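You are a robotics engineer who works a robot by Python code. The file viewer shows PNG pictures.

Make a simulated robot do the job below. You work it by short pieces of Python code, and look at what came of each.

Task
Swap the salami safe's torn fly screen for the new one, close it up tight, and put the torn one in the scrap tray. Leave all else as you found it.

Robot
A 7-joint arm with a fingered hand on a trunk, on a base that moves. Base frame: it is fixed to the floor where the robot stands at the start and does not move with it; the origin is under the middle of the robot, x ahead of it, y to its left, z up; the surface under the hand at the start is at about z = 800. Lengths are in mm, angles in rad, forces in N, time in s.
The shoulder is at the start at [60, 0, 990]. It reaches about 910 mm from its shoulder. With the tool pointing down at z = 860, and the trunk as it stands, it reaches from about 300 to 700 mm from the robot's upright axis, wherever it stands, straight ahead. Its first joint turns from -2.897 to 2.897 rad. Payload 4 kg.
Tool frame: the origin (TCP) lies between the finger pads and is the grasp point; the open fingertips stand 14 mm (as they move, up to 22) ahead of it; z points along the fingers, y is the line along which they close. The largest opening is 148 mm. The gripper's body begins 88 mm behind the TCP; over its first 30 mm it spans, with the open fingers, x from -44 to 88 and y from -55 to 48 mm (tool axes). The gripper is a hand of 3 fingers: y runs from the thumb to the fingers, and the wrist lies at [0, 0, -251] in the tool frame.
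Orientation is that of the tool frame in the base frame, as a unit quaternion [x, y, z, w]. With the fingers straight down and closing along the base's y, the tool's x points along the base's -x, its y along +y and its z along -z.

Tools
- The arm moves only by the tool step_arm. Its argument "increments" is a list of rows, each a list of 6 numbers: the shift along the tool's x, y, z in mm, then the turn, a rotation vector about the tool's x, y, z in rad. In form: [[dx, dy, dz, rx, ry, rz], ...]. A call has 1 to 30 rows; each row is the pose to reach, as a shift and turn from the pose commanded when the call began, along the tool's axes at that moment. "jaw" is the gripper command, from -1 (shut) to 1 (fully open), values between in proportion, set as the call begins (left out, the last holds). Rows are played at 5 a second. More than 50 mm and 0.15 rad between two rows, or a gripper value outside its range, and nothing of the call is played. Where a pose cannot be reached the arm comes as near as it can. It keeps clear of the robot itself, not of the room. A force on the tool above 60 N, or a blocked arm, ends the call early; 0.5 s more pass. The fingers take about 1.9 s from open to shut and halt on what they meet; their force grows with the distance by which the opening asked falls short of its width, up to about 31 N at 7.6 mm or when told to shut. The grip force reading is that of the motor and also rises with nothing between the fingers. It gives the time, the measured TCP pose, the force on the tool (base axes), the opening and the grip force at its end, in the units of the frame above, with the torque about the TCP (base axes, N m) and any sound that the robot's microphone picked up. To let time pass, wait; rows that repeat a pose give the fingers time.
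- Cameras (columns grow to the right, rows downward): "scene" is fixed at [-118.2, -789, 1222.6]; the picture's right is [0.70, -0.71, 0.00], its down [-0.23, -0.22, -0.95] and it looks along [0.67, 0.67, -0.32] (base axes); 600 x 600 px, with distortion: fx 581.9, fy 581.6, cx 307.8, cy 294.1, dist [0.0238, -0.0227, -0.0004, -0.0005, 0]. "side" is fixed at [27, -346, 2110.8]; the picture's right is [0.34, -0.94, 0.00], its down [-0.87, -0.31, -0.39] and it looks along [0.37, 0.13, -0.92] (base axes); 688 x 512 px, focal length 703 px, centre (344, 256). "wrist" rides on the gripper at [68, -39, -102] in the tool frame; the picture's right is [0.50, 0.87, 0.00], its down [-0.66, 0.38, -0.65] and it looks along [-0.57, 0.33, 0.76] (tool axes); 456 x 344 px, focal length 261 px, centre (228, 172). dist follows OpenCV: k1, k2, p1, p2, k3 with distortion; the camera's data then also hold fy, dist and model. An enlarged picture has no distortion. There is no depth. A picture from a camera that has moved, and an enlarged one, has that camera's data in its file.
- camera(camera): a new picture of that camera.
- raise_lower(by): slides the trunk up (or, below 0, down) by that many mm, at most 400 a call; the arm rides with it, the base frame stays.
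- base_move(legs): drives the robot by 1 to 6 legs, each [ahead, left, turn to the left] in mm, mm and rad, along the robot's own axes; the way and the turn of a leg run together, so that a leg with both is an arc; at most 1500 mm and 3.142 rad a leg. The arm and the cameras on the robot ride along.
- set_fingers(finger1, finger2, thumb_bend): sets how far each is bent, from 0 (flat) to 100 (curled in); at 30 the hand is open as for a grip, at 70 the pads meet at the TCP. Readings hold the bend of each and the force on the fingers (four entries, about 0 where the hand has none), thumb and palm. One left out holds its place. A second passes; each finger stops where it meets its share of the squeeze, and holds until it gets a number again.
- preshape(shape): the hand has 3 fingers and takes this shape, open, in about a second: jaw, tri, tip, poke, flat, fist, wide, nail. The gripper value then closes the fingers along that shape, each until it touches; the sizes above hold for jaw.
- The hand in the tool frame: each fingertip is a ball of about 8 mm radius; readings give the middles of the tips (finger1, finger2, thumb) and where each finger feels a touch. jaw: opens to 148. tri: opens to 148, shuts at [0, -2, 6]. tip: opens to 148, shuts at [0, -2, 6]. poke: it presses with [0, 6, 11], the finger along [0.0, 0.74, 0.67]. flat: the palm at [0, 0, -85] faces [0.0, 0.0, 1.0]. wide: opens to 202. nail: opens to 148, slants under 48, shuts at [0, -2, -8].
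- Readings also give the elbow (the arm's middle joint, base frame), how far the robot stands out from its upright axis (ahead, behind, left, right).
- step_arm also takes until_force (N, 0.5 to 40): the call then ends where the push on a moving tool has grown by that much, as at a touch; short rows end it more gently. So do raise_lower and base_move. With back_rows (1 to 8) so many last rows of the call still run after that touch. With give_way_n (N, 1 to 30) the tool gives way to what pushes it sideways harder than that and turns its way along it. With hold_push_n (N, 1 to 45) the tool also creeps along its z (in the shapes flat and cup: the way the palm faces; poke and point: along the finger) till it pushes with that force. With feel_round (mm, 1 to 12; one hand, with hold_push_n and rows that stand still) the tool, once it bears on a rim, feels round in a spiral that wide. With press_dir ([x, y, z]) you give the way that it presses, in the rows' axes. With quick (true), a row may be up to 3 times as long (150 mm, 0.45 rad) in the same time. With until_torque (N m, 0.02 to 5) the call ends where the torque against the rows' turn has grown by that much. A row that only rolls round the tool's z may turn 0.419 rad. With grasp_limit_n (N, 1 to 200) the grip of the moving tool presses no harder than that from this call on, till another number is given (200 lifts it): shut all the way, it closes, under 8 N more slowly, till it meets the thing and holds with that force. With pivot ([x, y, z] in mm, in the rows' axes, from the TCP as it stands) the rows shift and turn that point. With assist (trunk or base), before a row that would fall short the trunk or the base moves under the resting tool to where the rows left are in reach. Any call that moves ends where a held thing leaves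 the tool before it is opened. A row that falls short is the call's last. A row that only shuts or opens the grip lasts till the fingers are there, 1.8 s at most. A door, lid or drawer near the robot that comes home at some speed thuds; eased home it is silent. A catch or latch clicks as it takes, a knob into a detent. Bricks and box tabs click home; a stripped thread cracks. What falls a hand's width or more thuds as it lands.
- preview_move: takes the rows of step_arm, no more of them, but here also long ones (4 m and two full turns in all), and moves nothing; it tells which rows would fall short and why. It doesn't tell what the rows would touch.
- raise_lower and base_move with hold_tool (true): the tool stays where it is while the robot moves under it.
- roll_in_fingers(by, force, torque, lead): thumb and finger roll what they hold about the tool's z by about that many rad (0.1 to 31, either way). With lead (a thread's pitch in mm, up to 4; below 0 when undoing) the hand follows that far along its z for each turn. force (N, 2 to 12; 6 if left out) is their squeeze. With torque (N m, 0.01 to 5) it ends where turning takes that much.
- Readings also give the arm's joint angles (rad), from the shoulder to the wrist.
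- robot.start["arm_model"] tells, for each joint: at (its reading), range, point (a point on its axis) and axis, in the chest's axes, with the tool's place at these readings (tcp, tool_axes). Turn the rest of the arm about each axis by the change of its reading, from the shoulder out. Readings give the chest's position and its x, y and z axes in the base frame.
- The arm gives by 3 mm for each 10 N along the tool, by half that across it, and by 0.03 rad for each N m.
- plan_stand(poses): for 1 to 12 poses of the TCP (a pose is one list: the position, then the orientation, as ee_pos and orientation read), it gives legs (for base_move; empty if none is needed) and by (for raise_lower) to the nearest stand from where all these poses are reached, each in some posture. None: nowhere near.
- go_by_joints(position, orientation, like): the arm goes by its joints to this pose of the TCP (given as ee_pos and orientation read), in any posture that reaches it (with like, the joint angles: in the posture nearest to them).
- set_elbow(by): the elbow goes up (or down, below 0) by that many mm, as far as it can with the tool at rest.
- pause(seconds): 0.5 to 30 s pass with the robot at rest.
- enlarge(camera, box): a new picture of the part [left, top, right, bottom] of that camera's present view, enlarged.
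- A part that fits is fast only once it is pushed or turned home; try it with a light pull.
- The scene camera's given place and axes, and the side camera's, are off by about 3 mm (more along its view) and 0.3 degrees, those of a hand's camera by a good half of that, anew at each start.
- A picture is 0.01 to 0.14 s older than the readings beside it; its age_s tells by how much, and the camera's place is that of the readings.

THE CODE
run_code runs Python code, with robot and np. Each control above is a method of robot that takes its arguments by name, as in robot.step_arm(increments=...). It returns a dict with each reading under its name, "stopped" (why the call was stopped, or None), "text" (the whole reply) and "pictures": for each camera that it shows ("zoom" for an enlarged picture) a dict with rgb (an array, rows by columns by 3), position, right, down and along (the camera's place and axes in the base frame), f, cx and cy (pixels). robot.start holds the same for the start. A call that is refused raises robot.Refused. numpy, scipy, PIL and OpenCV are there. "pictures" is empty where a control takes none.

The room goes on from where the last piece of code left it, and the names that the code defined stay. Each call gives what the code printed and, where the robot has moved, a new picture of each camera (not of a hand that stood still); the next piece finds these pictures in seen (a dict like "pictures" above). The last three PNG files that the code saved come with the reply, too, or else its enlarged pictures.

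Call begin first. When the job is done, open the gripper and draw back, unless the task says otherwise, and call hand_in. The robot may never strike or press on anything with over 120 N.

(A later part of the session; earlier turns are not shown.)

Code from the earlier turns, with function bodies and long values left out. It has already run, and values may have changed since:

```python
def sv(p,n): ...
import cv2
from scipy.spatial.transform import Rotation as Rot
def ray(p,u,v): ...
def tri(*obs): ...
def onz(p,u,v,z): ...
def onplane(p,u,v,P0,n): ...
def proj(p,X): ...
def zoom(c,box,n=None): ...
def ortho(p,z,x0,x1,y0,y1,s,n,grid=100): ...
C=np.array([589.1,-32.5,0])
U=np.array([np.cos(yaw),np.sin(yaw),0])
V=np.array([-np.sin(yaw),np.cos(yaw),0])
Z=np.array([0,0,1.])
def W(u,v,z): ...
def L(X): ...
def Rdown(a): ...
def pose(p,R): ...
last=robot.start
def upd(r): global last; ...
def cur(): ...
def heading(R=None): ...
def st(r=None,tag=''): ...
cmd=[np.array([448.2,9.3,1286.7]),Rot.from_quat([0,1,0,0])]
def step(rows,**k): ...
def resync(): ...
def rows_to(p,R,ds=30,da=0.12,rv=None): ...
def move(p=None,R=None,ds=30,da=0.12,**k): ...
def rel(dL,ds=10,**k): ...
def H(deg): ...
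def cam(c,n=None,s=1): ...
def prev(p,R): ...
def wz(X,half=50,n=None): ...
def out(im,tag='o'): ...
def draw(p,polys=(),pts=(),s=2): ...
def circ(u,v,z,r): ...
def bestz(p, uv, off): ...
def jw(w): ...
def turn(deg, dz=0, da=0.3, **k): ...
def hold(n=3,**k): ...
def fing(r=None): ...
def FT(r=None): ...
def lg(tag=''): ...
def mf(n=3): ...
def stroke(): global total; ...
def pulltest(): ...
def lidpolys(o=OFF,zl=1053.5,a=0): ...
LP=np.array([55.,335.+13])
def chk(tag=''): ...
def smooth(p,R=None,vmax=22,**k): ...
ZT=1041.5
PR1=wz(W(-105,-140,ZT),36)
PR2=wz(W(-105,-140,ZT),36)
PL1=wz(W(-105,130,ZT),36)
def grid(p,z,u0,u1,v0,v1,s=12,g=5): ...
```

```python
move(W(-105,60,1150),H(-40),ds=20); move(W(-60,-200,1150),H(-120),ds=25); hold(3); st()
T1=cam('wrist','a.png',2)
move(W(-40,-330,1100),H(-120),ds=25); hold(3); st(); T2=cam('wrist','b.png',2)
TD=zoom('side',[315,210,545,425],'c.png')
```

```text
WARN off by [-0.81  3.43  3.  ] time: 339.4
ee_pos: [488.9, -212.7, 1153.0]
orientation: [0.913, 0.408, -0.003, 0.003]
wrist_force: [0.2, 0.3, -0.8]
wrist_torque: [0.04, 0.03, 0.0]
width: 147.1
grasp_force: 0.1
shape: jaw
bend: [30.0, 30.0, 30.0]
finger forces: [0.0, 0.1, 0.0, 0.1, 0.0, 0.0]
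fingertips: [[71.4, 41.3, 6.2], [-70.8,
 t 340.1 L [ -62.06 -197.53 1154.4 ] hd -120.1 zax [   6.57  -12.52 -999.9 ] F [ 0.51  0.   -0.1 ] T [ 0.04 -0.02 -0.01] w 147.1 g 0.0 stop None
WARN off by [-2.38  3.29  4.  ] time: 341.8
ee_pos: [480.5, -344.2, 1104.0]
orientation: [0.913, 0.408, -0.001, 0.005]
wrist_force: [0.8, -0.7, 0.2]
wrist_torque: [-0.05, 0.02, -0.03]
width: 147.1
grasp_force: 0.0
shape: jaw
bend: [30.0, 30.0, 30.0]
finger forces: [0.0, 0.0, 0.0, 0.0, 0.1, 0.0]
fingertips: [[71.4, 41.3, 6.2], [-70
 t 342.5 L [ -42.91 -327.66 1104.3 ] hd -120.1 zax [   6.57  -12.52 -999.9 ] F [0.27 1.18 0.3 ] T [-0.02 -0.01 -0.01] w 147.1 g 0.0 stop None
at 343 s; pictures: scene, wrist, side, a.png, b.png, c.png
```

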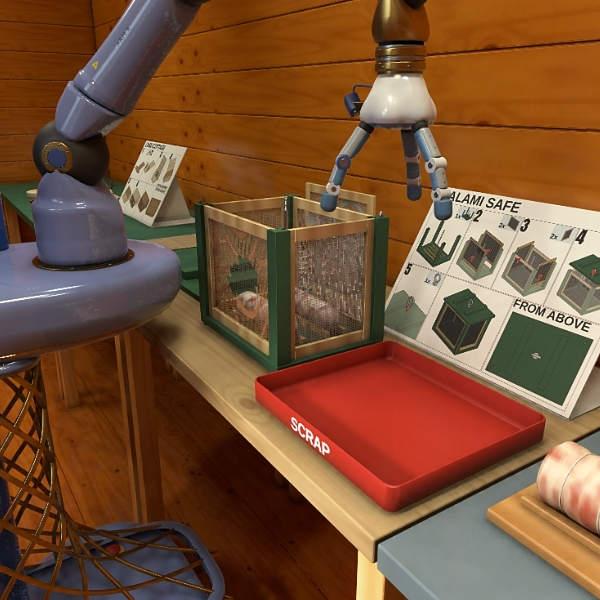

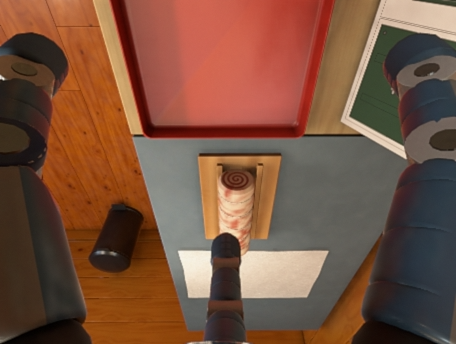

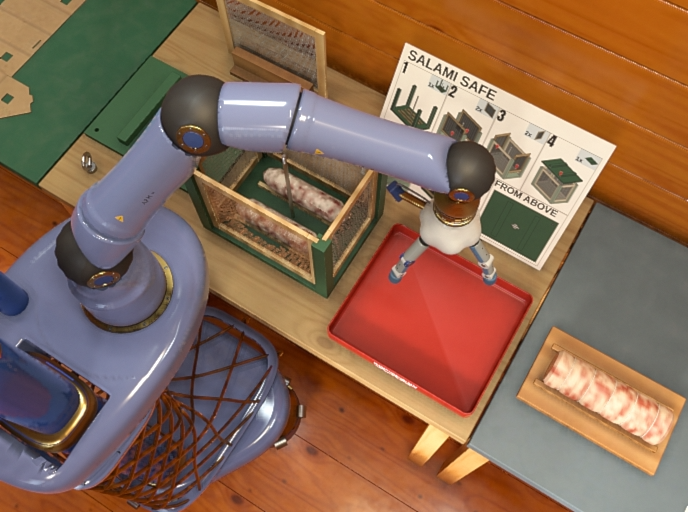

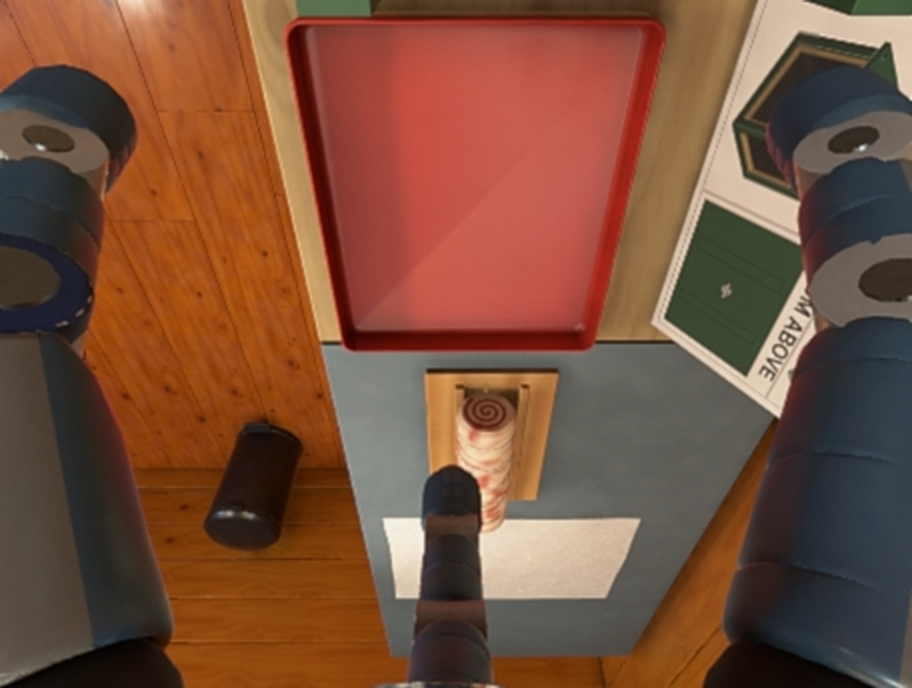

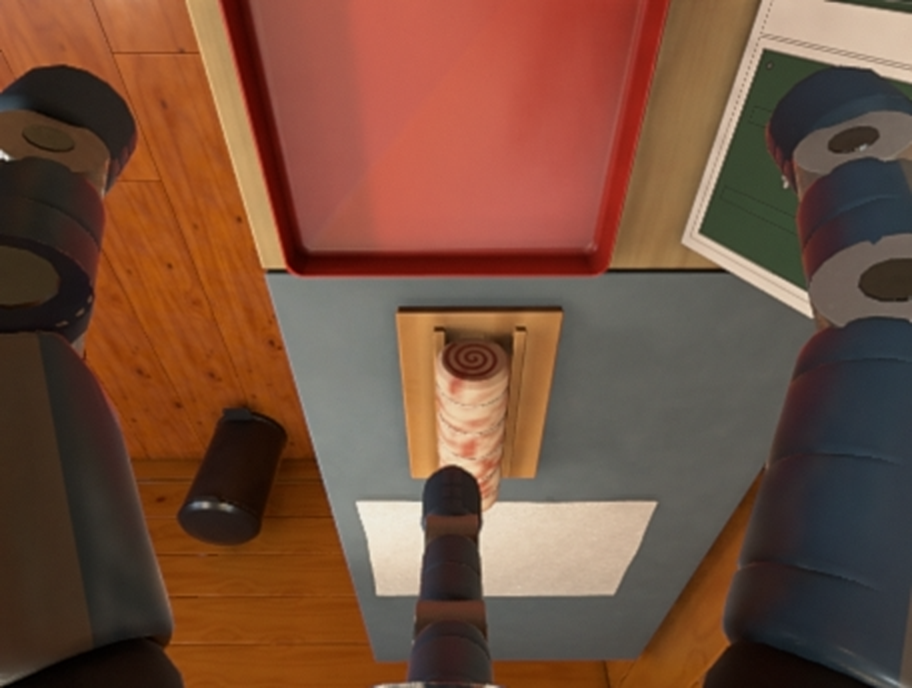

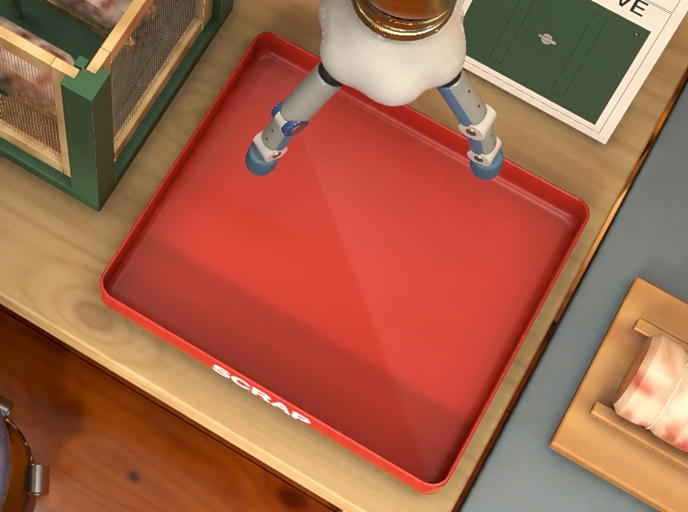

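```python
def step(rows,**k):
    rows=[[float(x) for x in row] for row in rows]
    r=upd(robot.step_arm(increments=rows,**k))
    pv=np.array(k.get('pivot',[0,0,0]),float)
    def at(row):
        Rr=Rot.from_rotvec(row[3:]); d=row[:3]+pv-Rr.apply(pv)
        return cmd[0]+cmd[1].apply(d),cmd[1]*Rr
    if 'give_way_n' in k or (r['stopped'] and "on the row's line" not in r['stopped']):
        cmd[0],cmd[1]=cur()
    elif r['stopped']:
        pm,Rm=cur(); A=np.vstack([np.zeros(6),np.array(rows)]); best=None
        for i in range(len(rows)):
            for s in np.linspace(0,1,21):
                p,R=at(A[i]*(1-s)+A[i+1]*s); e=np.linalg.norm(p-pm)**2+(100*(R.inv()*Rm).magnitude())**2
                if best is None or e<best[0]: best=(e,p,R)
        cmd[0],cmd[1]=best[1],best[2]
    else:
        p,R=at(np.array(rows[-1]))
        if 'hold_push_n' in k:
            zz=R.apply([0,0,1]); p=p+zz*((cur()[0]-p)@zz)
        cmd[0],cmd[1]=p,R
    return r
def blend(k=0.5):
    pm,Rm=cur(); cmd[0]=cmd[0]+k*(pm-cmd[0]); cmd[1]=cmd[1]*Rot.from_rotvec(k*(cmd[1].inv()*Rm).as_rotvec())
def goto(p,R=None,kb=0.4,**k):
    R=R or cmd[1]
    r=move(p,R,**k)
    if r['stopped']: return r
    blend(kb); return move(p,R)
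resync()
print('rim far corners',L(tri((T1,343/2,350/2),(T2,288/2,275/2))[0]),L(tri((T1,594/2,350/2),(T2,606/2,275/2))[0]))
print('floor edge',L(tri((T1,360/2,330/2),(T2,305/2,252/2))[0]),L(tri((T1,585/2,330/2),(T2,594/2,252/2))[0]))
for uv in [(286,40),(665,40),(470,16),(470,351),(338,335),(598,335)]: print(uv,L(onz(T1,uv[0]/2,uv[1]/2,840)))
for uv in [(306,40),(642,40),(470,25),(470,330),(356,320),(588,320)]: print('floor',uv,L(onz(T1,uv[0]/2,uv[1]/2,805)))
goto(W(-20,-100,1180),H(-90)); st()
goto(W(150,180,1180),H(-60)); st()
goto(W(200,230,1110),H(-30)); hold(3); st(); print(last['joint angles'])
N1=cam('wrist','a.png',2)
```

```text
rim far corners [-183.52 -499.44  831.22] [  87.07 -493.85  840.39]
floor edge [-166.27 -482.47  819.6 ] [  81.14 -487.18  814.84]
(286, 40) [-179.39 -199.25  840.  ]
(665, 40) [  86.91 -200.06  840.  ]
(470, 16) [ -50.64 -185.17  840.  ]
(470, 351) [ -45.63 -494.73  840.  ]
(338, 335) [-183.99 -471.03  840.  ]
(598, 335) [  88.43 -473.12  840.  ]
floor (306, 40) [-174.   -206.25  805.  ]
floor (642, 40) [  81.92 -207.03  805.  ]
floor (470, 25) [ -49.5  -196.73  805.  ]
floor (470, 330) [ -44.69 -494.57  805.  ]
floor (356, 320) [-171.  -479.2  805. ]
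floor (588, 320) [  86.12 -481.09  805.  ]
 t 345.1 L [ -20.48 -100.15 1180.  ] hd -89.9 zax [    0.     0. -1000.] F [-0.82  0.03 -0.4 ] T [ 0.03  0.02 -0.01] w 147.1 g 0.1 stop None
 t 348.5 L [ 150.82  180.72 1180.8 ] hd -60.3 zax [    0.82     1.82 -1000.  ] F [-0.65  0.17 -0.4 ] T [ 0.   -0.02  0.02] w 147.1 g 0.1 stop None
 t 350.8 L [ 200.22  231.11 1111.2 ] hd -30.2 zax [  -6.24   -1.01 -999.98] F [-0.3   0.45 -0.7 ] T [-0.01  0.01 -0.01] w 147.1 g 0.1 stop None
[-0.22, 0.588, -0.01, 1.211, 0.009, 1.347, -0.836]
at 351 s; pictures: scene, wrist, side, a.png
```

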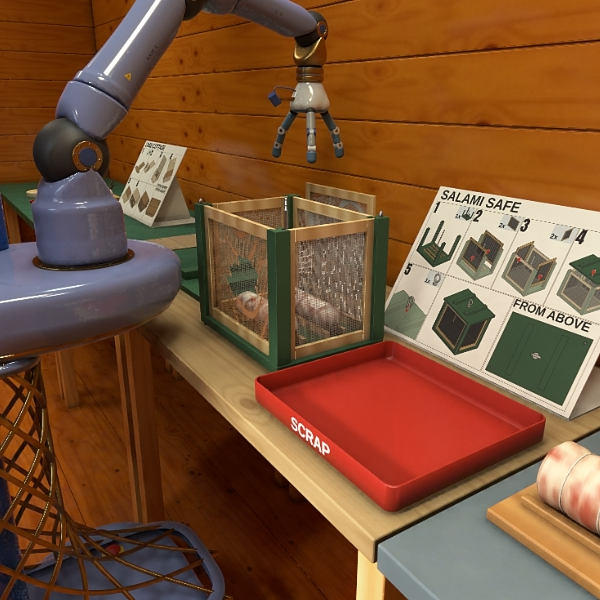

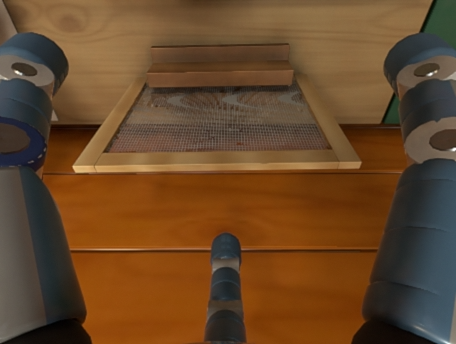

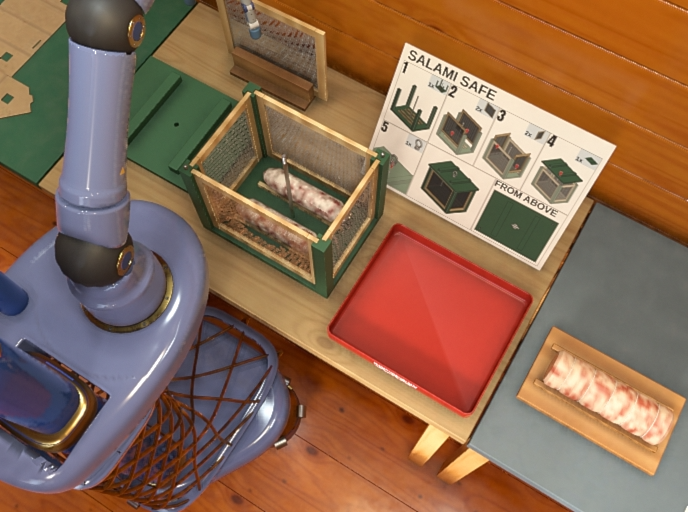

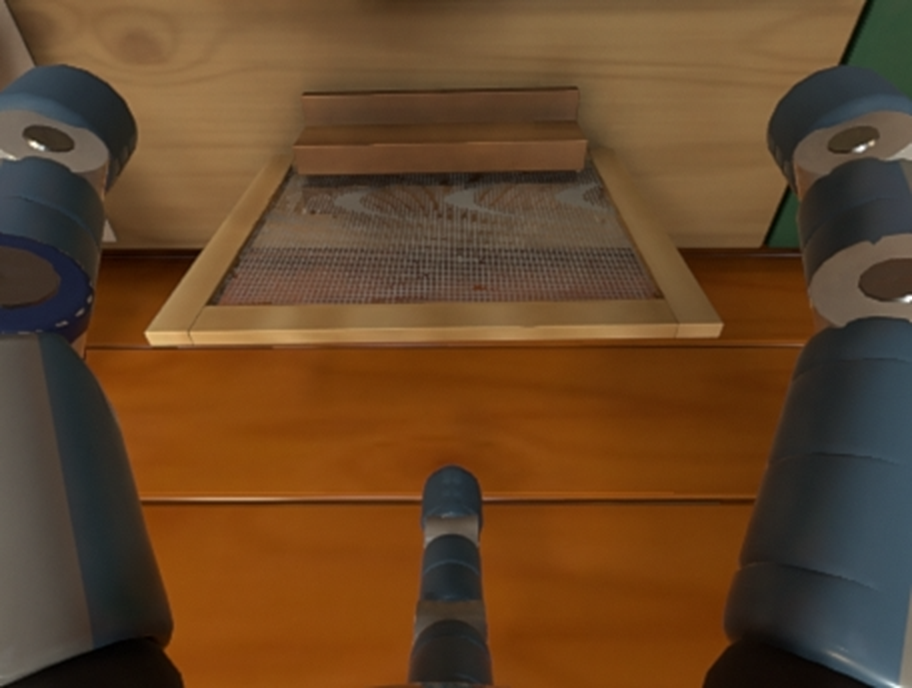

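```python
N1z=zoom('wrist',[60,50,376,288])
goto(W(250,140,1100),H(-90)); hold(3); st(); N2=wz(W(287,95,1025),40)
goto(W(250,300,1100),H(-30)); goto(W(250,310,1100),H(30)); hold(3); st(); N3=wz(W(287,350,1025),40)
print('wall',L(onz(N1,150/2,249/2,801)),L(onz(N1,730/2,248/2,801)))
for uv in [(145,333),(150,345),(723,324),(719,336)]: print(L(onz(N1,uv[0]/2,uv[1]/2,1025)))
out(draw(N1z)); out(draw(N2)); out(draw(N3))
```

```text
t 354.1 L [ 250.65  139.65 1101.3 ] hd -89.7 zax [    1.26     1.55 -1000.  ] F [0.43 0.4  0.1 ] T [ 0.03 -0.01 -0.01] w 147.1 g 0.2 stop None
 t 360.2 L [ 250.9   309.24 1099.6 ] hd 29.8 zax [    1.87     0.71 -1000.  ] F [-0.49  0.41 -0.6 ] T [-0.    0.01  0.02] w 147.1 g 0.1 stop None
wall [361.93 -43.73 801.  ] [362.84 476.96 801.  ]
[ 276.53   86.38 1025.  ]
[ 283.89   85.88 1025.  ]
[ 272.22  353.88 1025.  ]
[ 279.38  354.36 1025.  ]
at 360 s; pictures: scene, wrist, side, o11.png, o12.png, o13.png
```

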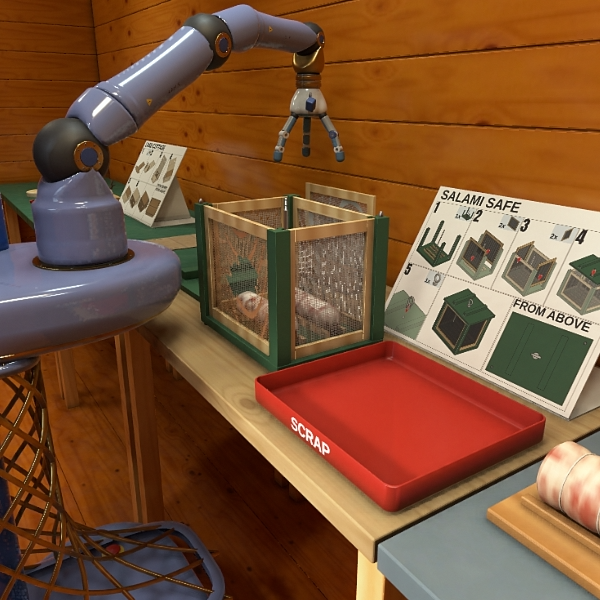

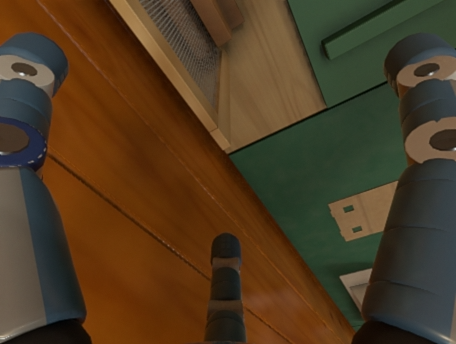

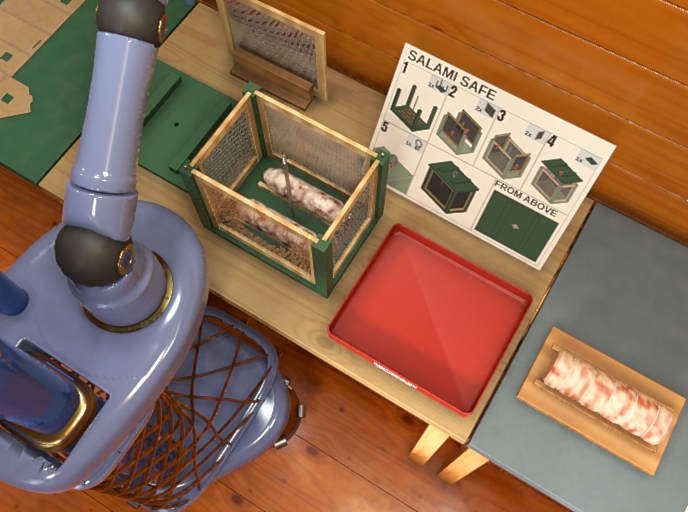

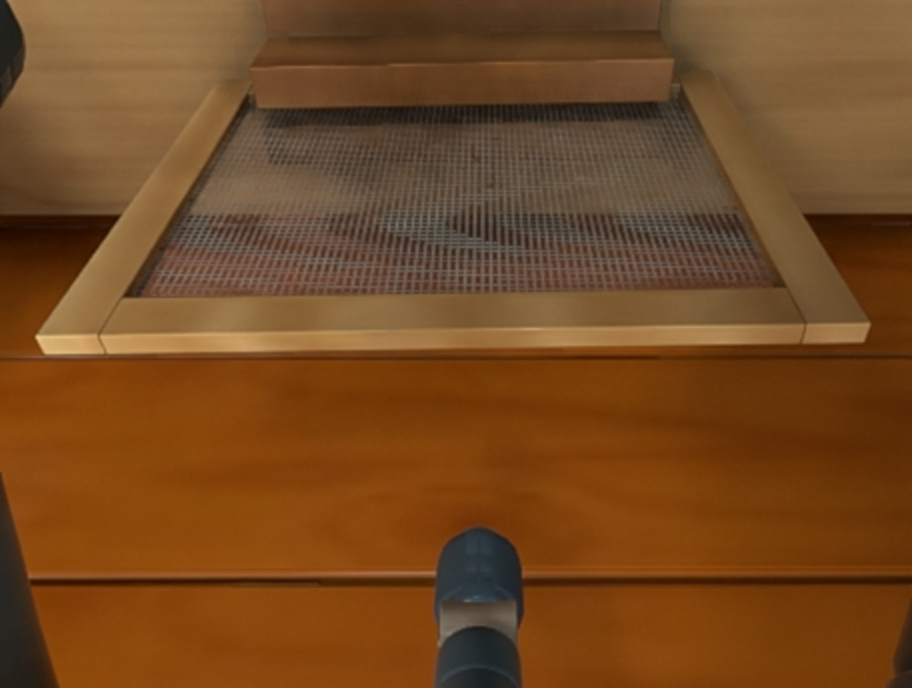

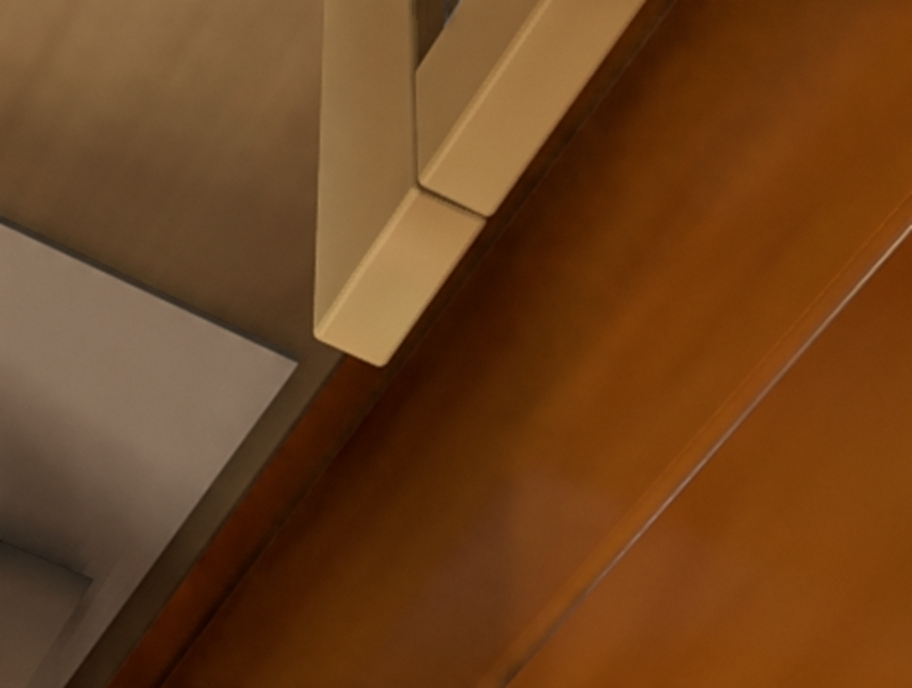

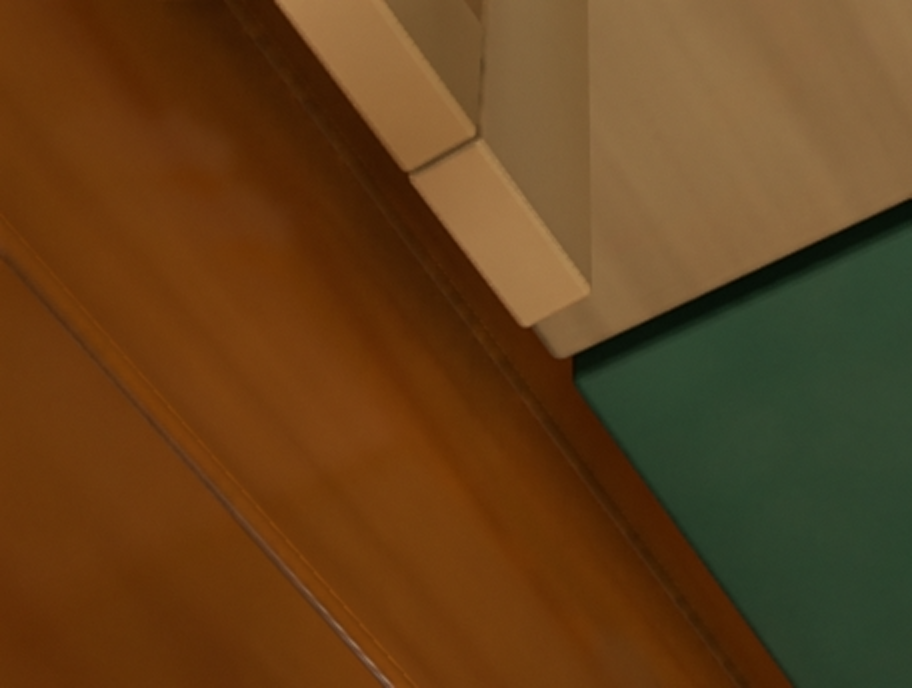

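```python
for a,b,nm in [((N1z,36/2,337/2),(N2,315/2,334/2),'R front'),((N1z,43/2,354/2),(N2,381/2,368/2),'R back'),((N1z,870/2,323/2),(N3,591/2,292/2),'L front'),((N1z,865/2,342/2),(N3,526/2,328/2),'L back')]:
    X,e=tri(a,b); print(nm,L(X),e, L(onz(*a,1031)),L(onz(*b,1031)))
print('bottom',L(onz(N1z,217/2,83/2,811)),L(onz(N1z,710/2,69/2,811)))
print('rail height',L(onplane(N1z,450/2,292/2,W(270,0,0),U)),L(onplane(N1z,450/2,330/2,W(270,0,0),U)))
print('stand top',L(onplane(N1z,460/2,104/2,W(270,0,0),U)))
goto(W(150,200,1170),H(-30)); goto(W(-60,0,1150),H(-90),jaw=jw(40))
goto(W(-98.4,-5,1075),H(-90),ds=15); hold(3); st(); fing()
```

```text
R front [ 272.7    91.19 1029.55] [1.1, 1.1] [ 271.75   90.95 1031.  ] [ 272.22   93.45 1031.  ]
R back [ 280.84   89.81 1028.24] [1.2, 1.2] [ 278.75   90.45 1031.  ] [ 279.76   93.09 1031.  ]
L front [ 273.92  354.24 1021.92] [1.3, 1.3] [ 267.17  349.87 1031.  ] [ 270.68  347.16 1031.  ]
L back [ 281.5   354.75 1022.3 ] [1.5, 1.5] [ 274.78  350.79 1031.  ] [ 277.97  347.66 1031.  ]
bottom [275.51  87.4  811.  ] [268.96 351.02 811.  ]
rail height [ 270.    219.69 1010.19] [ 270.    220.38 1030.3 ]
stand top [270.   219.2  853.91]
 t 368.4 L [ -98.33   -5.5  1075.5 ] hd -90.0 zax [    1.55    -1.26 -1000.  ] F [ 0.65 -0.17 -0.3 ] T [ 0.03  0.03 -0.01] w 39.1 g 0.0 stop None
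  tips [[24.3, 13.8, 6.3], [-24.3, 13.8, 6.1], [0.3, -27.9, 6.4]] ff [0.1, 0.0, 0.0, 0.0, 0.1, 0.0] bend [60.0, 59.0, 60.0] [('mean force', [-0.02, -0.27, -0.05])]
at 368 s; pictures: scene, wrist, side
```

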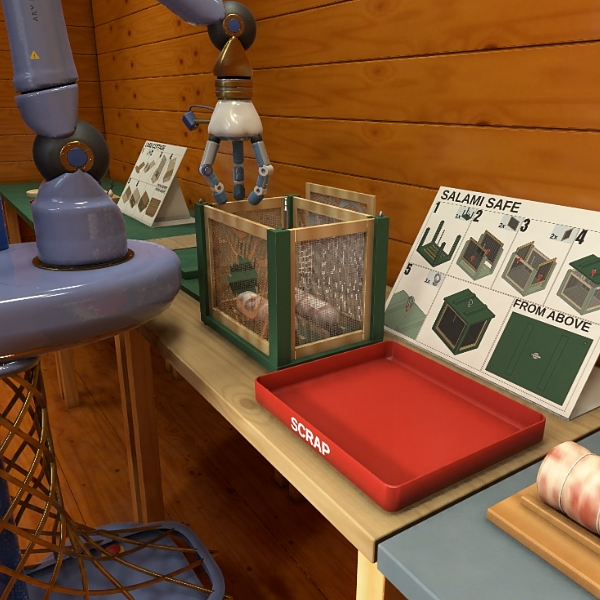

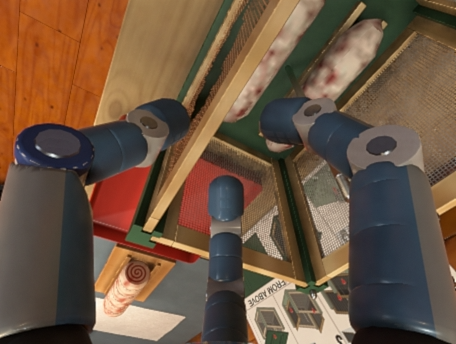

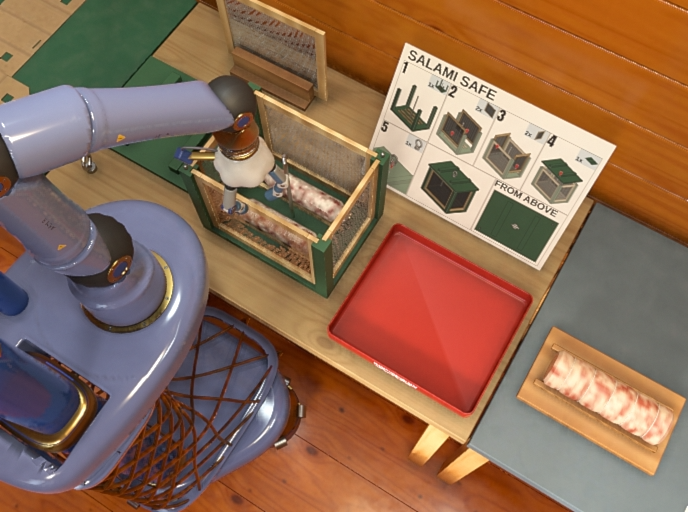

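```python
r=move(W(-98.4,-5,1036.5),ds=3,until_force=3); st()
for w in [24,18,14,10,6]:
    hold(2,jaw=jw(w)); f=mf(); print(w,last['width'],last['grasp_force'],f); fing()
    if np.linalg.norm(f)>6: break
```

```text
t 371.4 L [ -98.09   -4.73 1035.6 ] hd -90.1 zax [   -1.26    -1.55 -1000.  ] F [1.29 0.68 0.8 ] T [-0.    0.02  0.01] w 39.1 g 0.1 stop None
24 23.3 0.1 [-0.41  0.04 -0.37]
  tips [[18.4, 10.3, 5.6], [-17.6, 9.8, 5.6], [-0.3, -20.5, 6.5]] ff [0.0, 0.0, 0.0, 0.0, 0.0, 0.0] bend [63.0, 64.0, 64.0] [('mean force', [-0.39, 0.12, -0.37])]
18 16.2 1.4 [ 0.03 -0.06  0.24]
  tips [[12.8, 8.1, 5.1], [-11.9, 7.2, 4.8], [-0.2, -14.5, 5.5]] ff [0.3, 0.4, 0.0, 0.0, 0.6, 0.1] bend [67.0, 67.0, 66.0] [('mean force', [0.02, -0.07, 0.24]), ('touch', [[13.3, 0.2, 4.4], [-11.6, 0.0, 5.2], [-0.4, -8.1, 5.1]])]
14 12.9 3.7 [ 0.25  0.11 -0.04]
  tips [[9.8, 6.1, 4.7], [-8.6, 6.1, 5.2], [0.0, -14.7, 5.7]] ff [2.1, 2.1, 0.1, 0.0, 4.5, 0.0] bend [69.0, 69.0, 66.0] [('mean force', [0.27, 0.06, -0.04]), ('touch', [[9.4, 0.5, 5.2], [-9.3, -0.4, 5.5], [-0.2, -8.2, 5.4]])]
10 11.6 7.1 [-0.1  -0.07  0.16]
  tips [[8.3, 5.1, 4.2], [-6.7, 5.3, 4.2], [0.0, -14.7, 5.7]] ff [4.3, 4.5, 0.1, 0.1, 8.4, 0.0] bend [70.0, 70.0, 67.0] [('mean force', [-0.11, -0.05, 0.16]), ('touch', [[7.5, -0.2, 4.3], [-6.8, -0.9, 3.9], [-0.4, -9.1, 5.8]])]
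6 11.5 23.1 [-0.23 -0.05  0.11]
  tips [[5.9, 4.8, 3.2], [-5.6, 3.8, 3.2], [-0.1, -13.1, 4.8]] ff [17.6, 18.1, 0.0, 0.0, 26.4, 0.1] bend [71.0, 71.0, 66.0] [('mean force', [-0.23, 0.0, 0.11]), ('touch', [[5.3, 0.1, 5.1], [-3.6, 0.6, 5.1], [0.0, -9.6, 4.2]])]
at 381 s; pictures: scene, wrist, side
```

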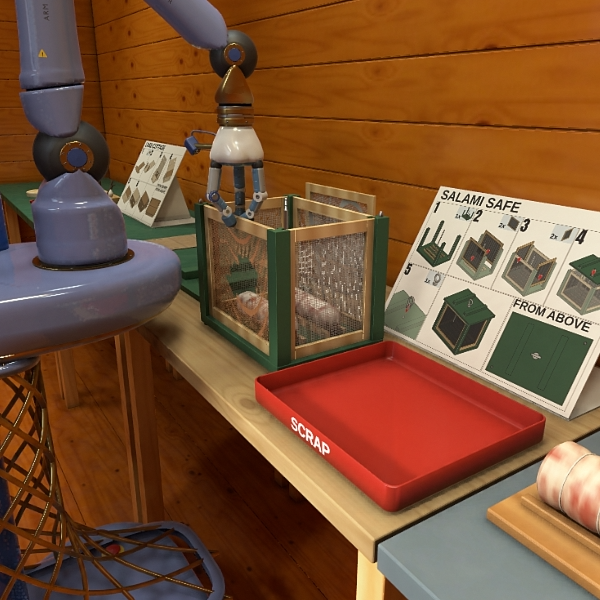

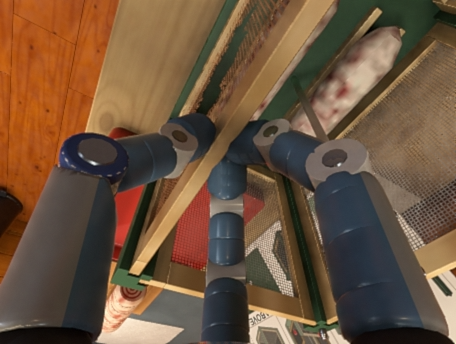

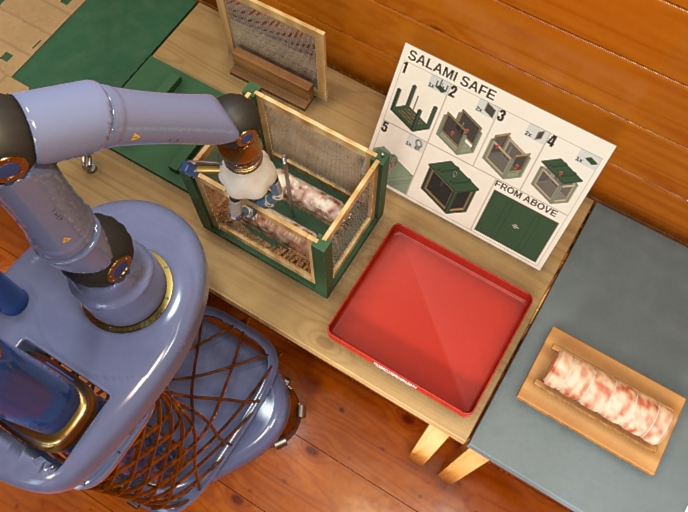

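```python
hold(2,jaw=jw(50)); fing()
def sf(**k):
    r=upd(robot.set_fingers(**k)); return r
move(W(-107.0,-5,1036.5),ds=3); f=mf(); print(f); fing()
for b in [62,66,69,71,73]:
    r=sf(thumb_bend=b); f=mf(); print(b,last['grasp_force'],last['width'],f); fing()
    if np.linalg.norm(f)>5 or last['finger forces'][4]>14: break
```

```text
tips [[27.9, 15.5, 5.4], [-29.2, 16.0, 6.0], [-0.3, -33.3, 6.7]] ff [0.0, 0.1, 0.1, 0.0, 0.1, 0.0] bend [57.0, 56.0, 56.0] [('mean force', [0.11, -0.13, -0.2])]
[-0.15  0.1  -0.07]
  tips [[27.9, 15.5, 5.4], [-29.2, 16.0, 6.0], [-0.3, -33.3, 6.7]] ff [0.0, 0.1, 0.1, 0.1, 0.0, 0.1] bend [57.0, 56.0, 56.0] [('mean force', [-0.13, 0.13, -0.07])]
62 0.1 33.4 [-0.11  0.05 -0.13]
  tips [[27.9, 15.5, 5.4], [-29.2, 16.0, 6.0], [0.1, -23.4, 5.6]] ff [0.1, 0.1, 0.0, 0.0, 0.1, 0.0] bend [57.0, 56.0, 62.0] [('mean force', [-0.1, 0.07, -0.13])]
66 0.0 28.0 [-0.02 -0.13 -0.06]
  tips [[27.9, 15.5, 5.4], [-29.2, 16.0, 6.0], [0.4, -15.3, 6.4]] ff [0.0, 0.0, 0.1, 0.1, 0.1, 0.1] bend [57.0, 56.0, 66.0] [('mean force', [-0.05, -0.12, -0.06])]
69 0.0 23.6 [ 0.39 -0.21 -0.02]
  tips [[27.9, 15.5, 5.4], [-29.2, 16.0, 6.0], [0.3, -9.4, 6.0]] ff [0.0, 0.0, 0.1, 0.0, 0.1, 0.0] bend [57.0, 56.0, 69.0] [('mean force', [0.34, -0.28, -0.02])]
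71 0.5 21.5 [-0.11 -0.24  0.14]
  tips [[27.9, 15.5, 5.4], [-29.2, 16.0, 6.0], [0.9, -7.4, 4.8]] ff [0.3, 0.1, 0.1, 0.0, 0.2, 0.1] bend [57.0, 56.0, 70.0] [('mean force', [-0.16, -0.21, 0.14])]
73 4.3 20.1 [-4.5  -0.2  -0.04]
  tips [[28.8, 17.8, 6.2], [-27.6, 18.0, 5.3], [-0.1, -3.1, 4.2]] ff [1.2, 1.0, 0.1, 0.1, 6.7, 0.1] bend [56.0, 56.0, 72.0] [('mean force', [-4.45, 0.72, -0.04]), ('touch', [[28.0, 11.5, 5.9], [-28.3, 10.1, 6.5], [0.6, 2.9, 4.0]])]
at 393 s; pictures: scene, wrist, side
```

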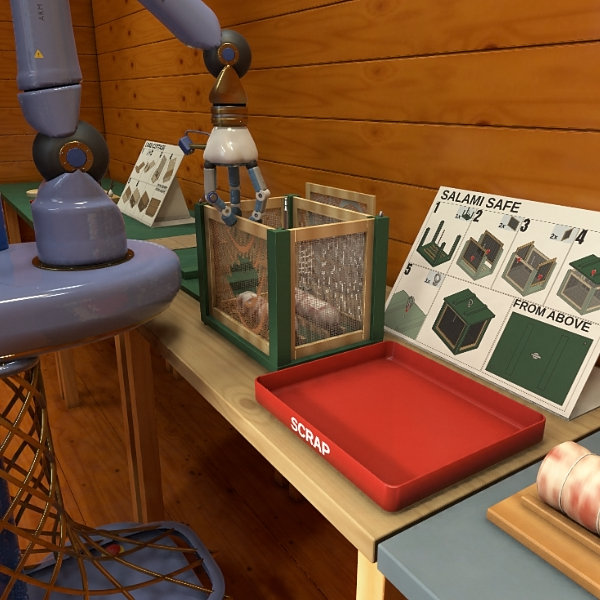

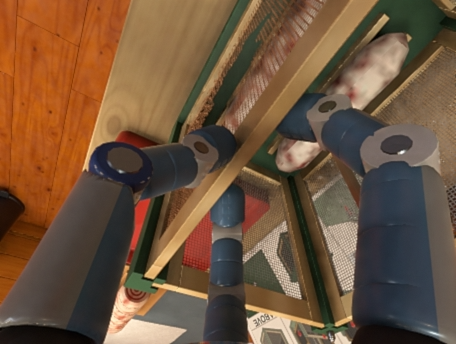

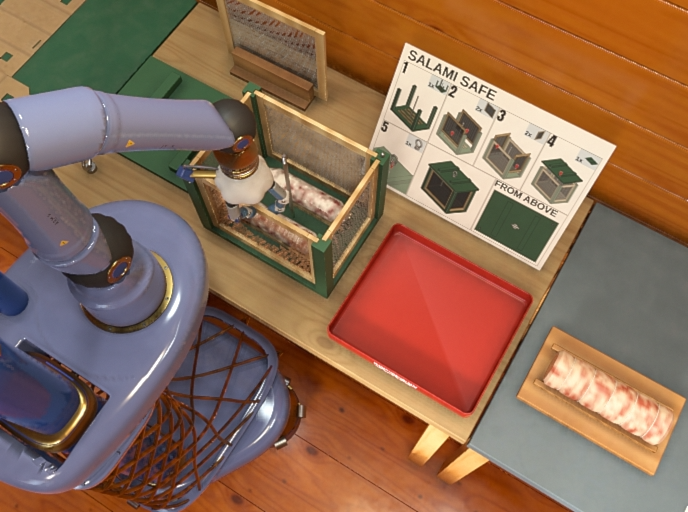

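```python
for i in range(3):
    rel([-1,0,0]); f=mf(); print(L(cmd[0]),L(last['ee_pos']),last['grasp_force'],f); fing()
    if f[0]>-0.7: break
```

```text
[-108.75   -4.9  1035.8 ] [-108.04   -6.49 1036.5 ] 4.2 [-3.59 -0.04 -0.32]
  tips [[29.3, 18.2, 6.2], [-27.6, 18.0, 5.3], [0.3, -3.0, 2.1]] ff [1.3, 1.1, 0.0, 0.0, 5.9, 0.1] bend [56.0, 56.0, 72.0] [('mean force', [-3.52, 0.69, -0.32]), ('touch', [[28.7, 11.6, 6.0], [-28.2, 11.1, 6.0], [0.3, 3.8, 3.5]])]
[-109.75   -4.9  1035.8 ] [-109.37   -5.95 1037.1 ] 3.6 [-1.75 -0.4  -0.04]
  tips [[28.1, 18.7, 6.5], [-27.6, 18.0, 5.3], [0.8, -2.7, 3.6]] ff [1.6, 1.5, 0.0, 0.1, 5.2, 0.1] bend [56.0, 56.0, 73.0] [('mean force', [-1.8, -0.04, -0.04]), ('touch', [[28.5, 11.5, 6.0], [-28.3, 12.0, 6.7], [-0.3, 4.3, 2.3]])]
[-110.75   -4.9  1035.8 ] [-109.88   -5.95 1037.3 ] 4.0 [-0.96  0.01  0.28]
  tips [[28.5, 18.5, 5.9], [-28.2, 19.6, 6.4], [0.8, -2.7, 3.6]] ff [2.0, 1.8, 0.0, 0.1, 4.7, 0.0] bend [56.0, 56.0, 73.0] [('mean force', [-0.94, 0.21, 0.28]), ('touch', [[29.0, 11.3, 6.4], [-28.2, 12.4, 5.8], [-0.7, 4.1, 3.2]])]
at 397 s; pictures: scene, wrist, side
```

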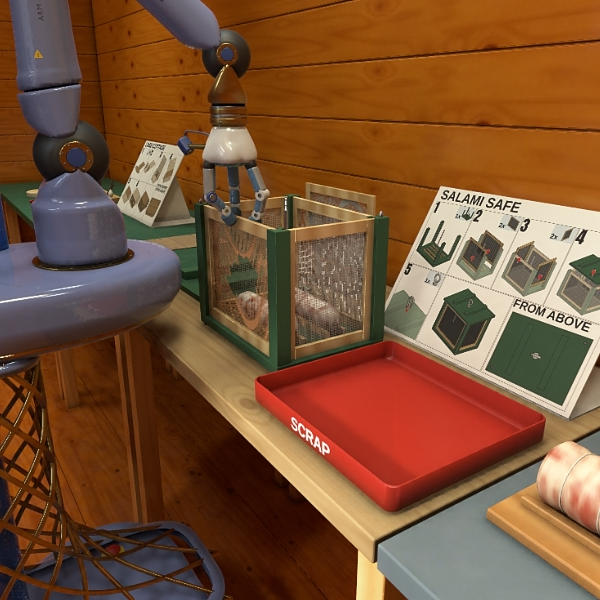

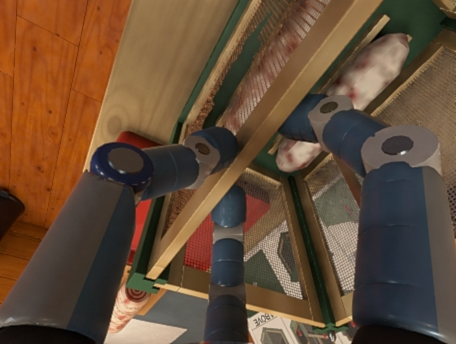

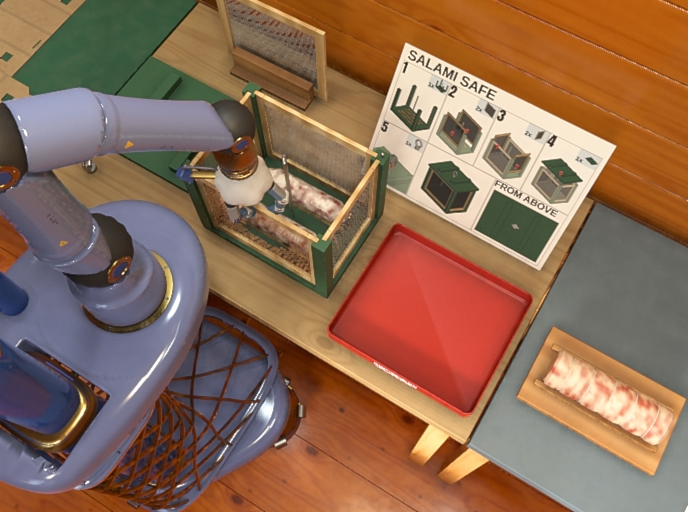

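```python
hold(2,jaw=jw(50)); move(W(-104,-5,1036.2),H(-90),ds=3)
sf(finger1=63,finger2=63,thumb_bend=63); print(mf()); fing()
for b in [67,69,70,71]:
    r=sf(thumb_bend=b); f=mf(); print(b,last['grasp_force'],last['width'],f); fing()
    if np.linalg.norm(f)>5 or last['finger forces'][4]>7: break
```

```text
[0.11 0.16 0.17]
  tips [[18.0, 10.7, 6.3], [-18.9, 10.7, 6.0], [0.7, -21.0, 6.3]] ff [0.1, 0.1, 0.0, 0.0, 0.0, 0.1] bend [63.0, 63.0, 63.0] [('mean force', [0.14, 0.13, 0.17])]
67 0.0 16.0 [ 0.41  0.   -0.14]
  tips [[18.0, 10.7, 6.3], [-18.9, 10.7, 6.0], [0.6, -13.4, 6.0]] ff [0.2, 0.0, 0.0, 0.0, 0.0, 0.0] bend [63.0, 63.0, 67.0] [('mean force', [0.4, -0.08, -0.14])]
69 4.7 11.9 [ 0.33 -0.05  0.13]
  tips [[17.9, 9.9, 4.6], [-17.6, 10.0, 5.1], [0.3, -11.0, 5.8]] ff [2.7, 2.4, 0.0, 0.1, 4.8, 0.0] bend [63.0, 64.0, 68.0] [('mean force', [0.31, -0.12, 0.13]), ('touch', [[17.8, 3.5, 5.4], [-18.8, 3.4, 4.6], [0.2, -5.2, 5.2]])]
70 3.1 12.7 [-0.4   0.19  0.14]
  tips [[18.2, 12.0, 6.0], [-19.3, 12.0, 6.9], [0.1, -9.0, 4.3]] ff [1.3, 1.2, 0.0, 0.0, 3.9, 0.1] bend [63.0, 62.0, 68.0] [('mean force', [-0.35, 0.27, 0.14]), ('touch', [[18.3, 5.1, 6.5], [-19.2, 5.1, 7.6], [0.2, -2.0, 4.1]])]
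71 13.4 11.1 [-3.04 -0.2   0.25]
  tips [[17.7, 11.3, 5.7], [-18.4, 10.7, 5.7], [0.5, -7.7, 7.7]] ff [6.3, 6.3, 0.1, 0.0, 15.1, 0.1] bend [63.0, 63.0, 70.0] [('mean force', [-3.02, 0.42, 0.25]), ('touch', [[17.8, 6.5, 6.2], [-17.8, 5.9, 5.3], [-1.0, -2.5, 7.7]])]
at 408 s; pictures: scene, wrist, side
```

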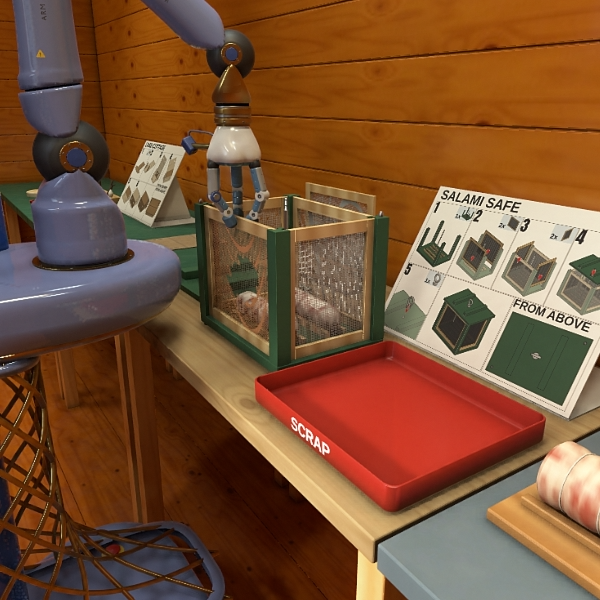

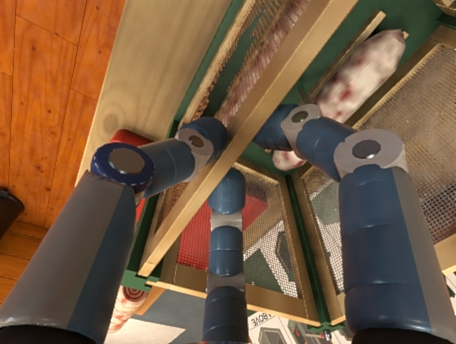

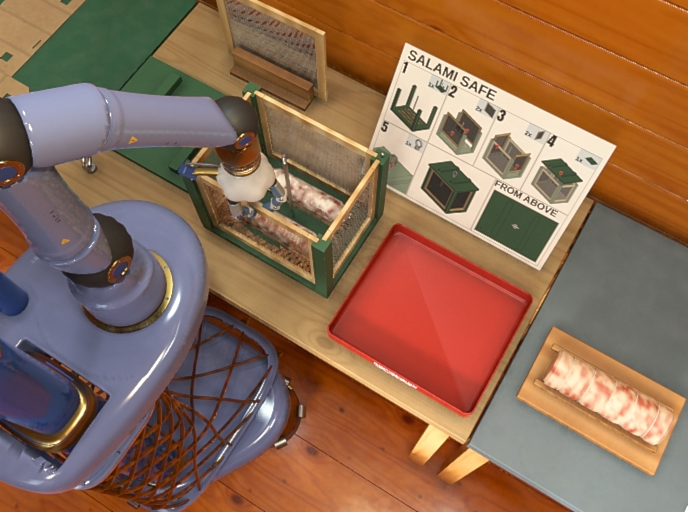

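```python
rel([-0.9,0,0]); print(mf()); 
def lg2(tag=''):
    f=mf(); print(tag,'cmd',L(cmd[0]),'meas',L(last['ee_pos']),'F',f,'g',last['grasp_force'],'touch',last.get('touch')); return f
for dz in [5,10,25,40,40,40]:
    r=rel([0,0,dz],ds=4,until_force=5); f=lg2()
    if r['stopped'] or np.linalg.norm(f)>6: break
```

```text
[-1.09 -0.28  0.19]
 cmd [-104.9   -5.  1041.2] meas [-104.     -5.75 1041.5 ] F [ 0.41  0.11 -1.08] g 14.8 touch [[18.3, 5.6, 6.2], [-18.3, 5.4, 4.6], [-0.4, -2.6, 6.4]]
 cmd [-104.9   -5.  1051.2] meas [-104.49   -6.37 1050.9 ] F [-0.34 -0.1  -0.95] g 13.8 touch [[18.6, 6.0, 6.1], [-18.8, 6.2, 4.8], [0.1, -1.9, 7.0]]
 cmd [-104.9   -5.  1076.2] meas [-103.84   -6.03 1076.2 ] F [-0.33  0.01 -0.69] g 14.2 touch [[18.0, 6.6, 6.5], [-18.1, 6.2, 4.6], [-0.3, -2.1, 7.0]]
 cmd [-104.9   -5.  1116.2] meas [-103.56   -4.44 1116.8 ] F [-0.13 -0.1  -0.78] g 14.2 touch [[19.1, 5.7, 5.8], [-19.2, 6.0, 4.6], [0.2, -2.2, 6.4]]
 cmd [-104.9   -5.  1156.2] meas [-105.18   -5.49 1157.5 ] F [-0.23  0.32 -1.02] g 13.8 touch [[19.5, 6.2, 6.2], [-17.9, 6.8, 5.0], [0.1, -1.6, 7.1]]
 cmd [-104.9   -5.  1196.2] meas [-105.06   -5.57 1195.7 ] F [-0.18  0.04 -1.04] g 14.4 touch [[19.7, 6.1, 5.7], [-17.8, 6.1, 5.2], [0.1, -2.2, 7.2]]
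at 424 s; pictures: scene, wrist, side
```

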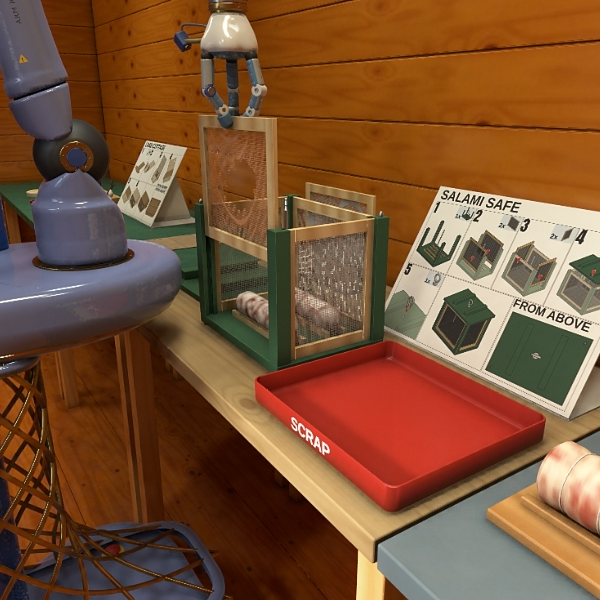

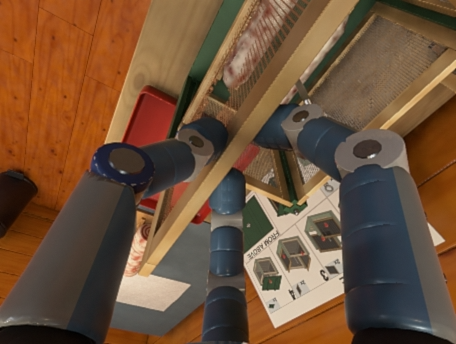

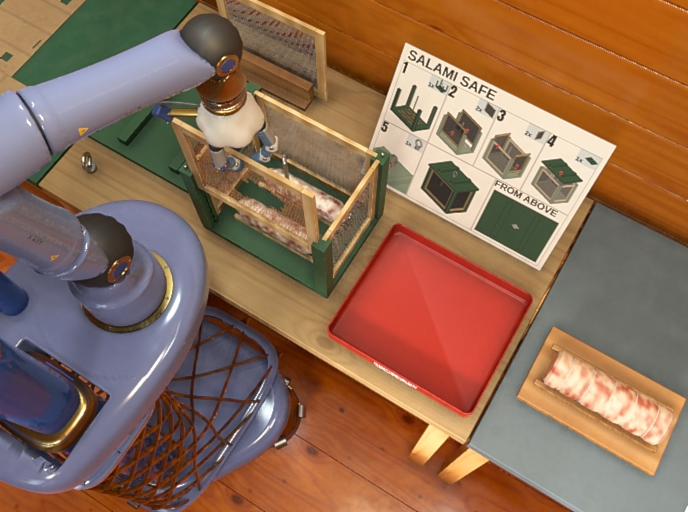

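```python
def posts(show=True):
    a=zoom('scene',[188,184,228,224]); b=zoom('scene',[256,208,296,248]); c=zoom('side',[170,148,218,184]); d=zoom('side',[297,225,345,261])
    if show:
        out(np.hstack([a['rgb'],b['rgb']])); out(np.hstack([c['rgb'],d['rgb']]))
    return a,b,c,d
r=move(W(-104.9,-5,1250),ds=4,until_force=5); lg2()
REFIN=posts(); REFIN_W=cam('wrist'); REFIN_SC=zoom('scene',[170,40,330,250]); REFIN_SD=zoom('side',[130,60,370,270])
```

```text
cmd [-104.9   -5.  1250. ] meas [-104.79   -4.9  1250.7 ] F [-0.07 -0.06 -0.64] g 13.7 touch [[18.8, 6.2, 5.9], [-17.9, 6.2, 4.8], [-0.7, -2.2, 6.8]]
at 428 s; pictures: scene, wrist, side, o14.png, o15.png
```

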